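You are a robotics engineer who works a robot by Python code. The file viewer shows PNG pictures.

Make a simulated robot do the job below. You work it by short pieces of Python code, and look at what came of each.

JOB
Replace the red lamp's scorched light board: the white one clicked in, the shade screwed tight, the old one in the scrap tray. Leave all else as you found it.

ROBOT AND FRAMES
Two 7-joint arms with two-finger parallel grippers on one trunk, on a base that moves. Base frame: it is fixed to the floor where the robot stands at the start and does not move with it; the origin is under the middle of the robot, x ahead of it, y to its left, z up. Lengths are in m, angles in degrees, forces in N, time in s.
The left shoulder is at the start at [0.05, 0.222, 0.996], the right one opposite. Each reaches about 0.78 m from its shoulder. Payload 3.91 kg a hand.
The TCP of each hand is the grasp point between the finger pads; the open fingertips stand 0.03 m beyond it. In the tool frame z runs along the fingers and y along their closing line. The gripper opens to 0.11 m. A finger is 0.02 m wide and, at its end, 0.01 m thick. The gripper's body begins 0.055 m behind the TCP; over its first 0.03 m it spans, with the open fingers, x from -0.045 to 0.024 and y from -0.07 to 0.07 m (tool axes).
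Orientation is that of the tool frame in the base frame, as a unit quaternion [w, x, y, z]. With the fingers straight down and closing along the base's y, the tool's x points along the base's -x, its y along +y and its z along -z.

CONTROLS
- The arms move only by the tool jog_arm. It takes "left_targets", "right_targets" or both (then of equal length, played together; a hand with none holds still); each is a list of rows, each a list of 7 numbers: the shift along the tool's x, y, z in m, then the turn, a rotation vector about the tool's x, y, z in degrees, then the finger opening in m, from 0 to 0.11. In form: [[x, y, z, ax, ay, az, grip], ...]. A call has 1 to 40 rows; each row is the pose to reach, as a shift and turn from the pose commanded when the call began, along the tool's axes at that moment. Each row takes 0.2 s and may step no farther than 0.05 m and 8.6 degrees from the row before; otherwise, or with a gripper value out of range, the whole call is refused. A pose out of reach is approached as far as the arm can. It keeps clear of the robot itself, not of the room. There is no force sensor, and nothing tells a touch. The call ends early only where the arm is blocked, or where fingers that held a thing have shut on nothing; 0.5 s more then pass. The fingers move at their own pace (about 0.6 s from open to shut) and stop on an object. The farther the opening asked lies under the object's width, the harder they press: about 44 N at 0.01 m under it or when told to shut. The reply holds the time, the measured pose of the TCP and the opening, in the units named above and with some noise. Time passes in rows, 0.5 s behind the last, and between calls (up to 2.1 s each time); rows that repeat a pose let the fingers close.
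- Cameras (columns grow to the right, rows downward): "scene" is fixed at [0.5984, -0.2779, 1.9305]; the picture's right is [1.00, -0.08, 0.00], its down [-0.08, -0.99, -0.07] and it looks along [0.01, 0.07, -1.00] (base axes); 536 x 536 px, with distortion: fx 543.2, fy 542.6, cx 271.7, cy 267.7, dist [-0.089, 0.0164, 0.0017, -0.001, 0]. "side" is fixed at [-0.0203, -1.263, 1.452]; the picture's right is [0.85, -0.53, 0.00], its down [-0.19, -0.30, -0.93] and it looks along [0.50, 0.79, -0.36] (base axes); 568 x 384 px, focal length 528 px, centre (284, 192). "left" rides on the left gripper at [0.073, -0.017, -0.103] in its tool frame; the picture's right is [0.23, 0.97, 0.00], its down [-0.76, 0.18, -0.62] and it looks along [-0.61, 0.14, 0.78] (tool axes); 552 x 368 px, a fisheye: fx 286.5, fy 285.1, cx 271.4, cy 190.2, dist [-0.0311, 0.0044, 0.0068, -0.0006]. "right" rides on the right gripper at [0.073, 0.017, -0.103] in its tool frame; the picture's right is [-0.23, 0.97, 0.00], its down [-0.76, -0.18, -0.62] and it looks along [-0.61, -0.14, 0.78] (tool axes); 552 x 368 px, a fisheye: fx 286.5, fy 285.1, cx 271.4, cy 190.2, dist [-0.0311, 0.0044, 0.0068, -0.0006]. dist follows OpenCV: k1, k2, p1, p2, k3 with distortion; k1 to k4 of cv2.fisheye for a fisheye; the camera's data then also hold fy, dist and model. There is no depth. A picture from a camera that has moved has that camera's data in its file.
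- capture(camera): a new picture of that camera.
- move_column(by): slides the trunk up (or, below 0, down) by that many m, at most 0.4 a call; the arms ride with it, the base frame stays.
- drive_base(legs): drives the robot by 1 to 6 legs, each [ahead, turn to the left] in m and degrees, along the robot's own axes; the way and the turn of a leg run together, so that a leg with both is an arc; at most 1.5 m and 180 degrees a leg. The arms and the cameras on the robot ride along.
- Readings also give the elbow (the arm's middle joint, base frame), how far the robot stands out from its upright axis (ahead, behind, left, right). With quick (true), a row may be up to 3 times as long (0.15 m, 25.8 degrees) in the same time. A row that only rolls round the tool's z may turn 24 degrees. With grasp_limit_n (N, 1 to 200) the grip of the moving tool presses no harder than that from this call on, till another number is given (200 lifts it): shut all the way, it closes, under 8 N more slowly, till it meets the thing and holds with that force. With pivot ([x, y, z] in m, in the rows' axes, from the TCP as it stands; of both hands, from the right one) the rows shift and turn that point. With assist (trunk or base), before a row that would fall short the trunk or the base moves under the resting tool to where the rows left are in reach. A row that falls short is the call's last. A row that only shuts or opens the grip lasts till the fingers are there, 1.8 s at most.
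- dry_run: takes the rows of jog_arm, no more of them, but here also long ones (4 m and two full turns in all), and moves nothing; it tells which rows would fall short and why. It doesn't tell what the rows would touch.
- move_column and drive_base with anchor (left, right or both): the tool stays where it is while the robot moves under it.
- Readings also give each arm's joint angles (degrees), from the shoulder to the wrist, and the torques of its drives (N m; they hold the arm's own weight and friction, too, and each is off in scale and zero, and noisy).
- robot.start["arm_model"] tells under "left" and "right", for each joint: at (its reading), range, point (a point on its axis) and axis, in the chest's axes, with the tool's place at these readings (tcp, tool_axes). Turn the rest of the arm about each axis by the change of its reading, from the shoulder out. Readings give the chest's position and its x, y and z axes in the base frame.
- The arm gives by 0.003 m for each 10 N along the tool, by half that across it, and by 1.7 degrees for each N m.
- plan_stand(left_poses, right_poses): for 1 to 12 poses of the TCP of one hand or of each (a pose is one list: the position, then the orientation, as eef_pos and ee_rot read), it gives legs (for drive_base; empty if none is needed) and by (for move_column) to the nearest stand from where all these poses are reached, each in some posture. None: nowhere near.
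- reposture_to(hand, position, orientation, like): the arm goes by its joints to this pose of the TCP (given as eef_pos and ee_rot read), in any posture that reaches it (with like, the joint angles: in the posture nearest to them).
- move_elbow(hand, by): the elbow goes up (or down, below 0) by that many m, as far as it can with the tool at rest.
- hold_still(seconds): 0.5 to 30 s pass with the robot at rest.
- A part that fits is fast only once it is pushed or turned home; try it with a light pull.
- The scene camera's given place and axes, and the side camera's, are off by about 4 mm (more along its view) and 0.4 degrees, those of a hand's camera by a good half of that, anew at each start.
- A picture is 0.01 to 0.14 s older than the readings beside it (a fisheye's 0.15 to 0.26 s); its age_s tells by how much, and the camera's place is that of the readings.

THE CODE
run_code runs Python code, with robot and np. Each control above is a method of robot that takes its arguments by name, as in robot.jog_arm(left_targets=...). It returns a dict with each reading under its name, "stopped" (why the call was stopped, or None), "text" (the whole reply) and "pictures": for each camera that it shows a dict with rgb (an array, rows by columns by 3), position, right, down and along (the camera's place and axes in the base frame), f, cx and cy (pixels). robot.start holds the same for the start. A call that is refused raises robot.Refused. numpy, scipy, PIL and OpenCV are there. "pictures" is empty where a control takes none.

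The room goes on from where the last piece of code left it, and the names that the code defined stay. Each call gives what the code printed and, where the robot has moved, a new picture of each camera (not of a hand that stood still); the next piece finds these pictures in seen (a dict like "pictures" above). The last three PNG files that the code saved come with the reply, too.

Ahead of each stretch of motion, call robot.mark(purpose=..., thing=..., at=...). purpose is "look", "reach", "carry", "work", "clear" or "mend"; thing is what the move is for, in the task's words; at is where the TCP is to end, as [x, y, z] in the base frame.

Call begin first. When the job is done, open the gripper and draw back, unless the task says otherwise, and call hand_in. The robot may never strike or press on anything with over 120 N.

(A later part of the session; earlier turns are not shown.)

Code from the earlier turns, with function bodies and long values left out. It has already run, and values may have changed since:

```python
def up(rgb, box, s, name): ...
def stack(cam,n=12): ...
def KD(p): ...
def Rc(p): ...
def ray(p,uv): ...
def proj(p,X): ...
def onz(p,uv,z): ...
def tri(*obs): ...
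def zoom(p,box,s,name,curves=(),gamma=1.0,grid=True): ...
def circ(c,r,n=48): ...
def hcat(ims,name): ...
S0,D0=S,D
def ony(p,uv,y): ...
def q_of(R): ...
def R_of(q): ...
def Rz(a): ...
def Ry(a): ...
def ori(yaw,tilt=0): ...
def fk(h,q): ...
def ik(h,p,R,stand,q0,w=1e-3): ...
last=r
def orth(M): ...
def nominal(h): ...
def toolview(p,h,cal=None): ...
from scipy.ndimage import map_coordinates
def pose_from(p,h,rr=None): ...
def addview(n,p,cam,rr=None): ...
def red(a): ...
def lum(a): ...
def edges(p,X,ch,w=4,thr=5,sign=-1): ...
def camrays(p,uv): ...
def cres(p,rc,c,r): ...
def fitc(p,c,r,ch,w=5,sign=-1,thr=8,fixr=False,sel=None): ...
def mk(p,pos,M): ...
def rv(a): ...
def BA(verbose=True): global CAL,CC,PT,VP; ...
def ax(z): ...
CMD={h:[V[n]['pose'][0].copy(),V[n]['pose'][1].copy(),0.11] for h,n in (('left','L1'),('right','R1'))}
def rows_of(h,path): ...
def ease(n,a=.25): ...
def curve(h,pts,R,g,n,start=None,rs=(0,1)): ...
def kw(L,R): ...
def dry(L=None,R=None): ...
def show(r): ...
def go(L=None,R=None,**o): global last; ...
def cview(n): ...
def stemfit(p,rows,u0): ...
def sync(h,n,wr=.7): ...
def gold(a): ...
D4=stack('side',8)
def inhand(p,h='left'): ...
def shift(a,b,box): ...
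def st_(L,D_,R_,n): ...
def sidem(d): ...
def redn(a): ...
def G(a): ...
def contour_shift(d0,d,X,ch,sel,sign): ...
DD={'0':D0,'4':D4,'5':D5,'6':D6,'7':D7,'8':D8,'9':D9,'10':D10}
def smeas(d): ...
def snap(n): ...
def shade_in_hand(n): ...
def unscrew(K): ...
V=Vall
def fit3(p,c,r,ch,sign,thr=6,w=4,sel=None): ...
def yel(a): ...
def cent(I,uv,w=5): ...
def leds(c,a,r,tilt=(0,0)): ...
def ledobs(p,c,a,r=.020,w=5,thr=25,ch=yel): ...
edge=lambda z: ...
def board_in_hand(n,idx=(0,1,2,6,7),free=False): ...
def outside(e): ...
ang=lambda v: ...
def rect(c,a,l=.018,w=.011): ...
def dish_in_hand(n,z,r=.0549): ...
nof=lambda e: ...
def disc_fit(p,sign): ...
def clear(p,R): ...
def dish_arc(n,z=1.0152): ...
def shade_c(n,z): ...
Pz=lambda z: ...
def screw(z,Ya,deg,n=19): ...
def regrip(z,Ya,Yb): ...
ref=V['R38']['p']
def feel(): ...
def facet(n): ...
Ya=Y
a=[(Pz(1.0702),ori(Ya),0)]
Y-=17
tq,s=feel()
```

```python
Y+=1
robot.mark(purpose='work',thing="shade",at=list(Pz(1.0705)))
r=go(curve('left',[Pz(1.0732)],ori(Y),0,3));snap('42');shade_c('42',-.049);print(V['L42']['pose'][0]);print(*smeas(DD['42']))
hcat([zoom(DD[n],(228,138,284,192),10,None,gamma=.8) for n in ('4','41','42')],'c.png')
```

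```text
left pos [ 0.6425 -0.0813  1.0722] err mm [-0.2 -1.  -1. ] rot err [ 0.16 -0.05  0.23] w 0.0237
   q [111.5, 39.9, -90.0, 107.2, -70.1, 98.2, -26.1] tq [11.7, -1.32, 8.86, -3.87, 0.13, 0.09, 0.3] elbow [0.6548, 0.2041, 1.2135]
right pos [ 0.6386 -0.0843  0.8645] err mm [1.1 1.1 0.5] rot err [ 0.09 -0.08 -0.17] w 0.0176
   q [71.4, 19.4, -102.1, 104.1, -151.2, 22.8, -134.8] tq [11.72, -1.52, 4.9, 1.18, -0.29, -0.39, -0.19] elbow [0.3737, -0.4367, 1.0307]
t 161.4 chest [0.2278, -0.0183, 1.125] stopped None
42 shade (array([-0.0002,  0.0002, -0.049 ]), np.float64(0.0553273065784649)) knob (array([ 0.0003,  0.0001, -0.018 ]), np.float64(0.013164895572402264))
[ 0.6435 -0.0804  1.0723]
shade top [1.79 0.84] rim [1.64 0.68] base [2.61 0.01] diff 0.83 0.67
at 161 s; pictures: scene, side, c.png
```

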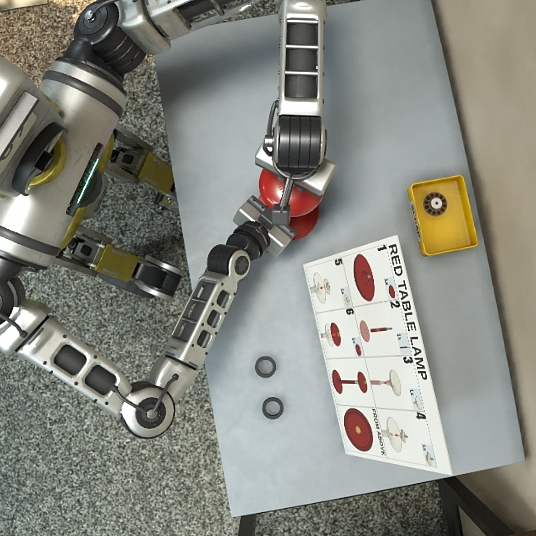

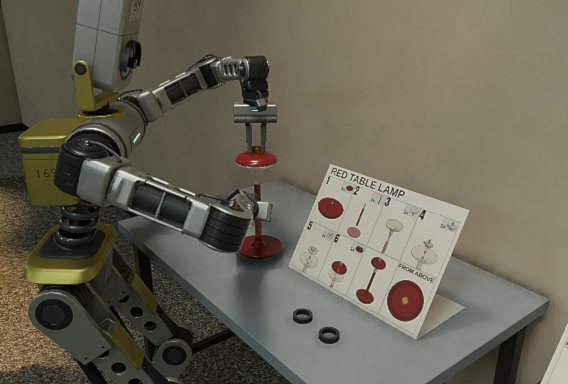

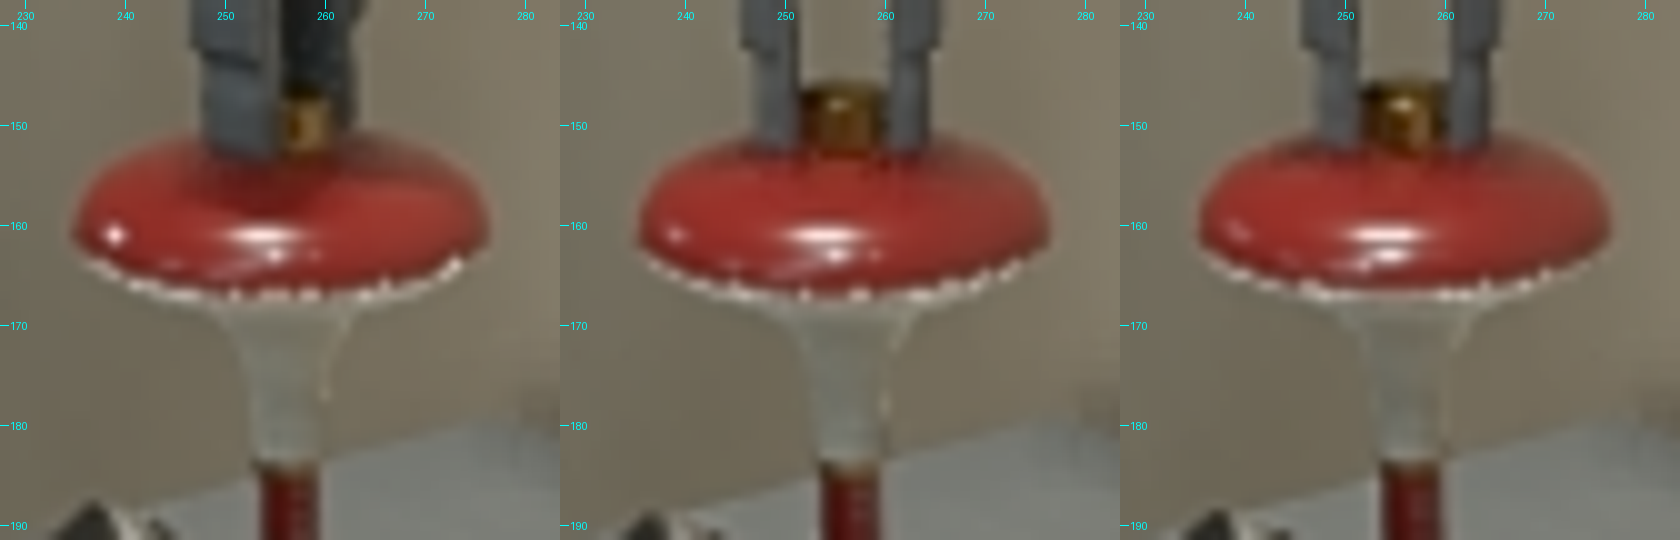

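```python
EL=np.array([0.60,0.07,1.17]);q0,Rr,_=CMD['right'];ER=q0-Rr[:,2]*0.15
robot.mark(purpose='clear',thing="red lamp",at=list(EL))
Rn=CMD['left'][1]
a=[(Pz(1.0712),Rn,0),(Pz(1.0712),Rn,0.024),(Pz(1.0712),Rn,0.042)]
pL=a+curve('left',[Pz(1.17),EL],Rn,0.08,14,start=a[-1])
b=[(q0,Rr,0)]*4+[(q0,Rr,0.02),(q0,Rr,0.045)]
pR=b+curve('right',[ER],Rr,0.08,11,start=b[-1])
r=go(pL,pR)
SF=stack('scene',8);DF=stack('side',8);print(*smeas(DF))
for nm,box in (('tray',(400,230,485,262)),('card',(300,250,440,460)),('ring',(258,393,288,423))):print(nm,shift(S0,SF,box))
hcat([zoom(d,(230,130,500,480),3,None,grid=False) for d in (S0,SF)],'a.png')
hcat([zoom(d,(220,135,295,275),8,None) for d in (D0,DF)],'b.png')
```

```text
left pos [0.5995 0.071  1.1693] err mm [-0.5  1.  -0.7] rot err [-0.2  -0.11  0.13] w 0.0783
   q [132.2, 63.1, -87.0, 118.3, -51.3, 114.5, -30.6] tq [5.74, -4.34, 5.01, -4.07, 0.2, 0.04, 0.31] elbow [0.599, 0.3285, 1.2288]
right pos [ 0.5453 -0.1779  0.9397] err mm [-0.3 -0.6  0.7] rot err [ 0.04 -0.27  0.03] w 0.0799
   q [87.2, 46.5, -108.3, 130.5, -141.2, 19.9, -139.0] tq [10.36, -1.02, 5.43, 0.41, -0.34, -0.54, -0.01] elbow [0.2671, -0.5194, 1.1093]
t 165.3 chest [0.2276, -0.0183, 1.1243] stopped None
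shade top [ 1.26 -0.46] rim [ 1.4  -0.23] base [ 1.29 -0.25] diff -0.2 0.02
tray [-0.0069  0.0018]
card [-0.0015 -0.0014]
ring [0.001  0.0007]
at 165 s; pictures: scene, right, left, side, a.png, b.png
```

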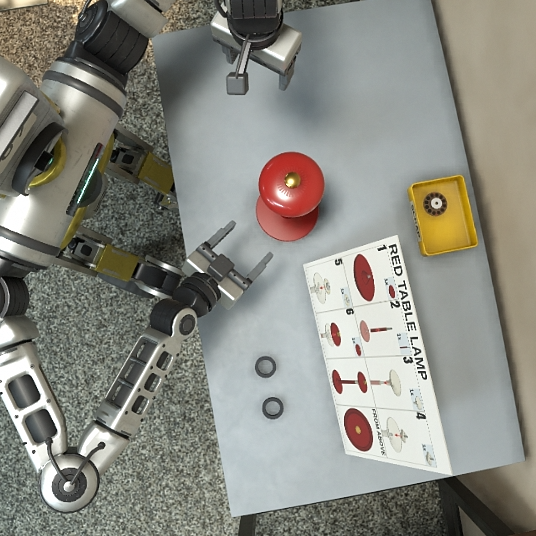

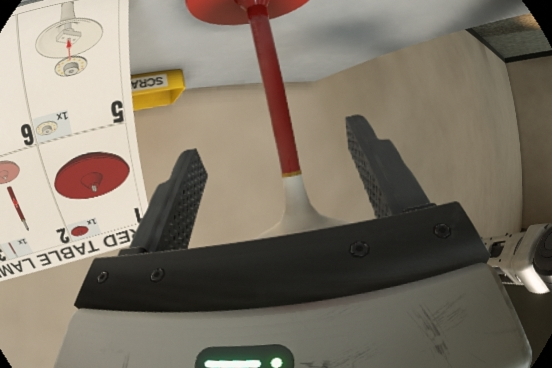

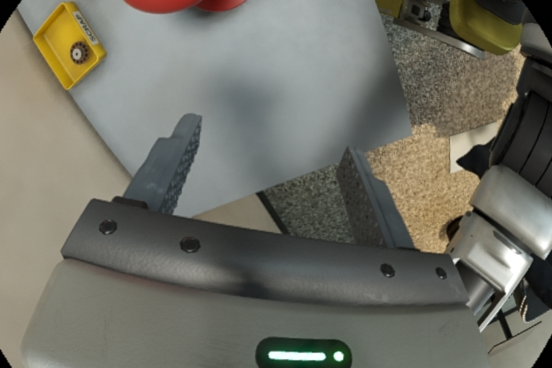

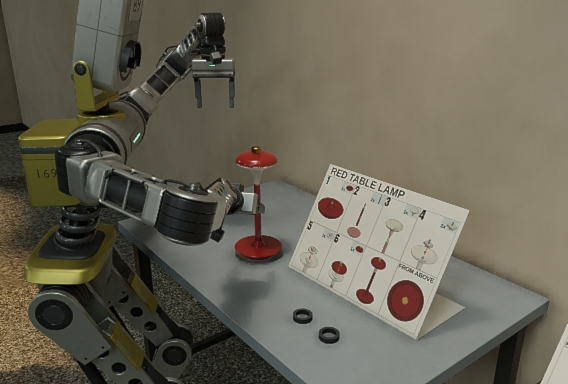

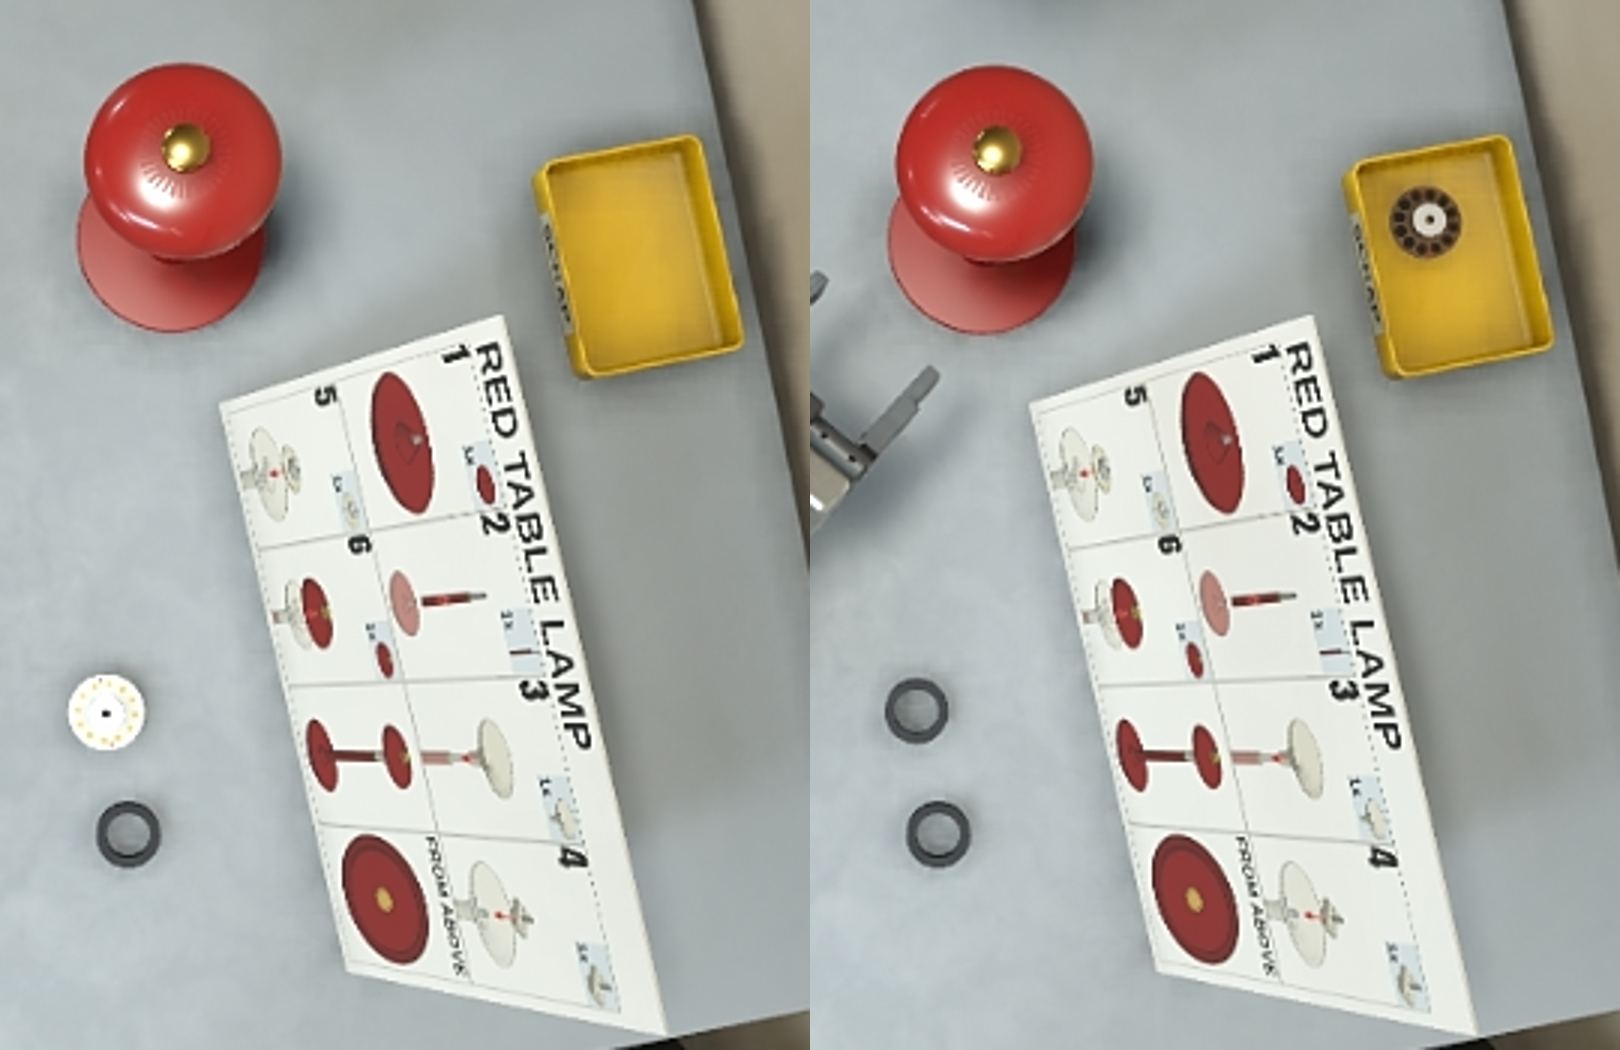

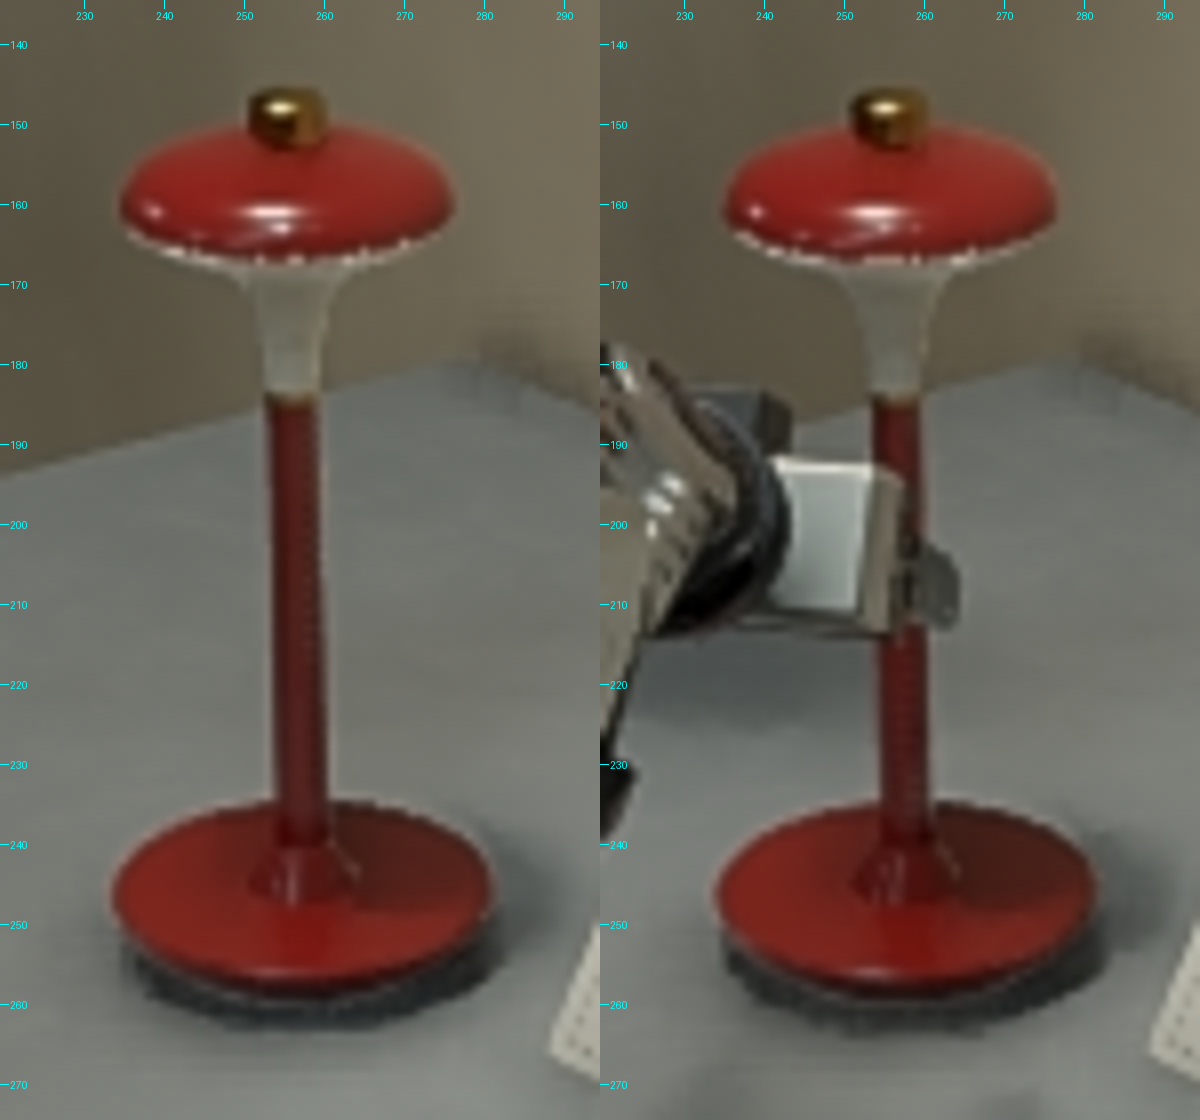

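Request:
hand_in()

```text
Handed in.
```

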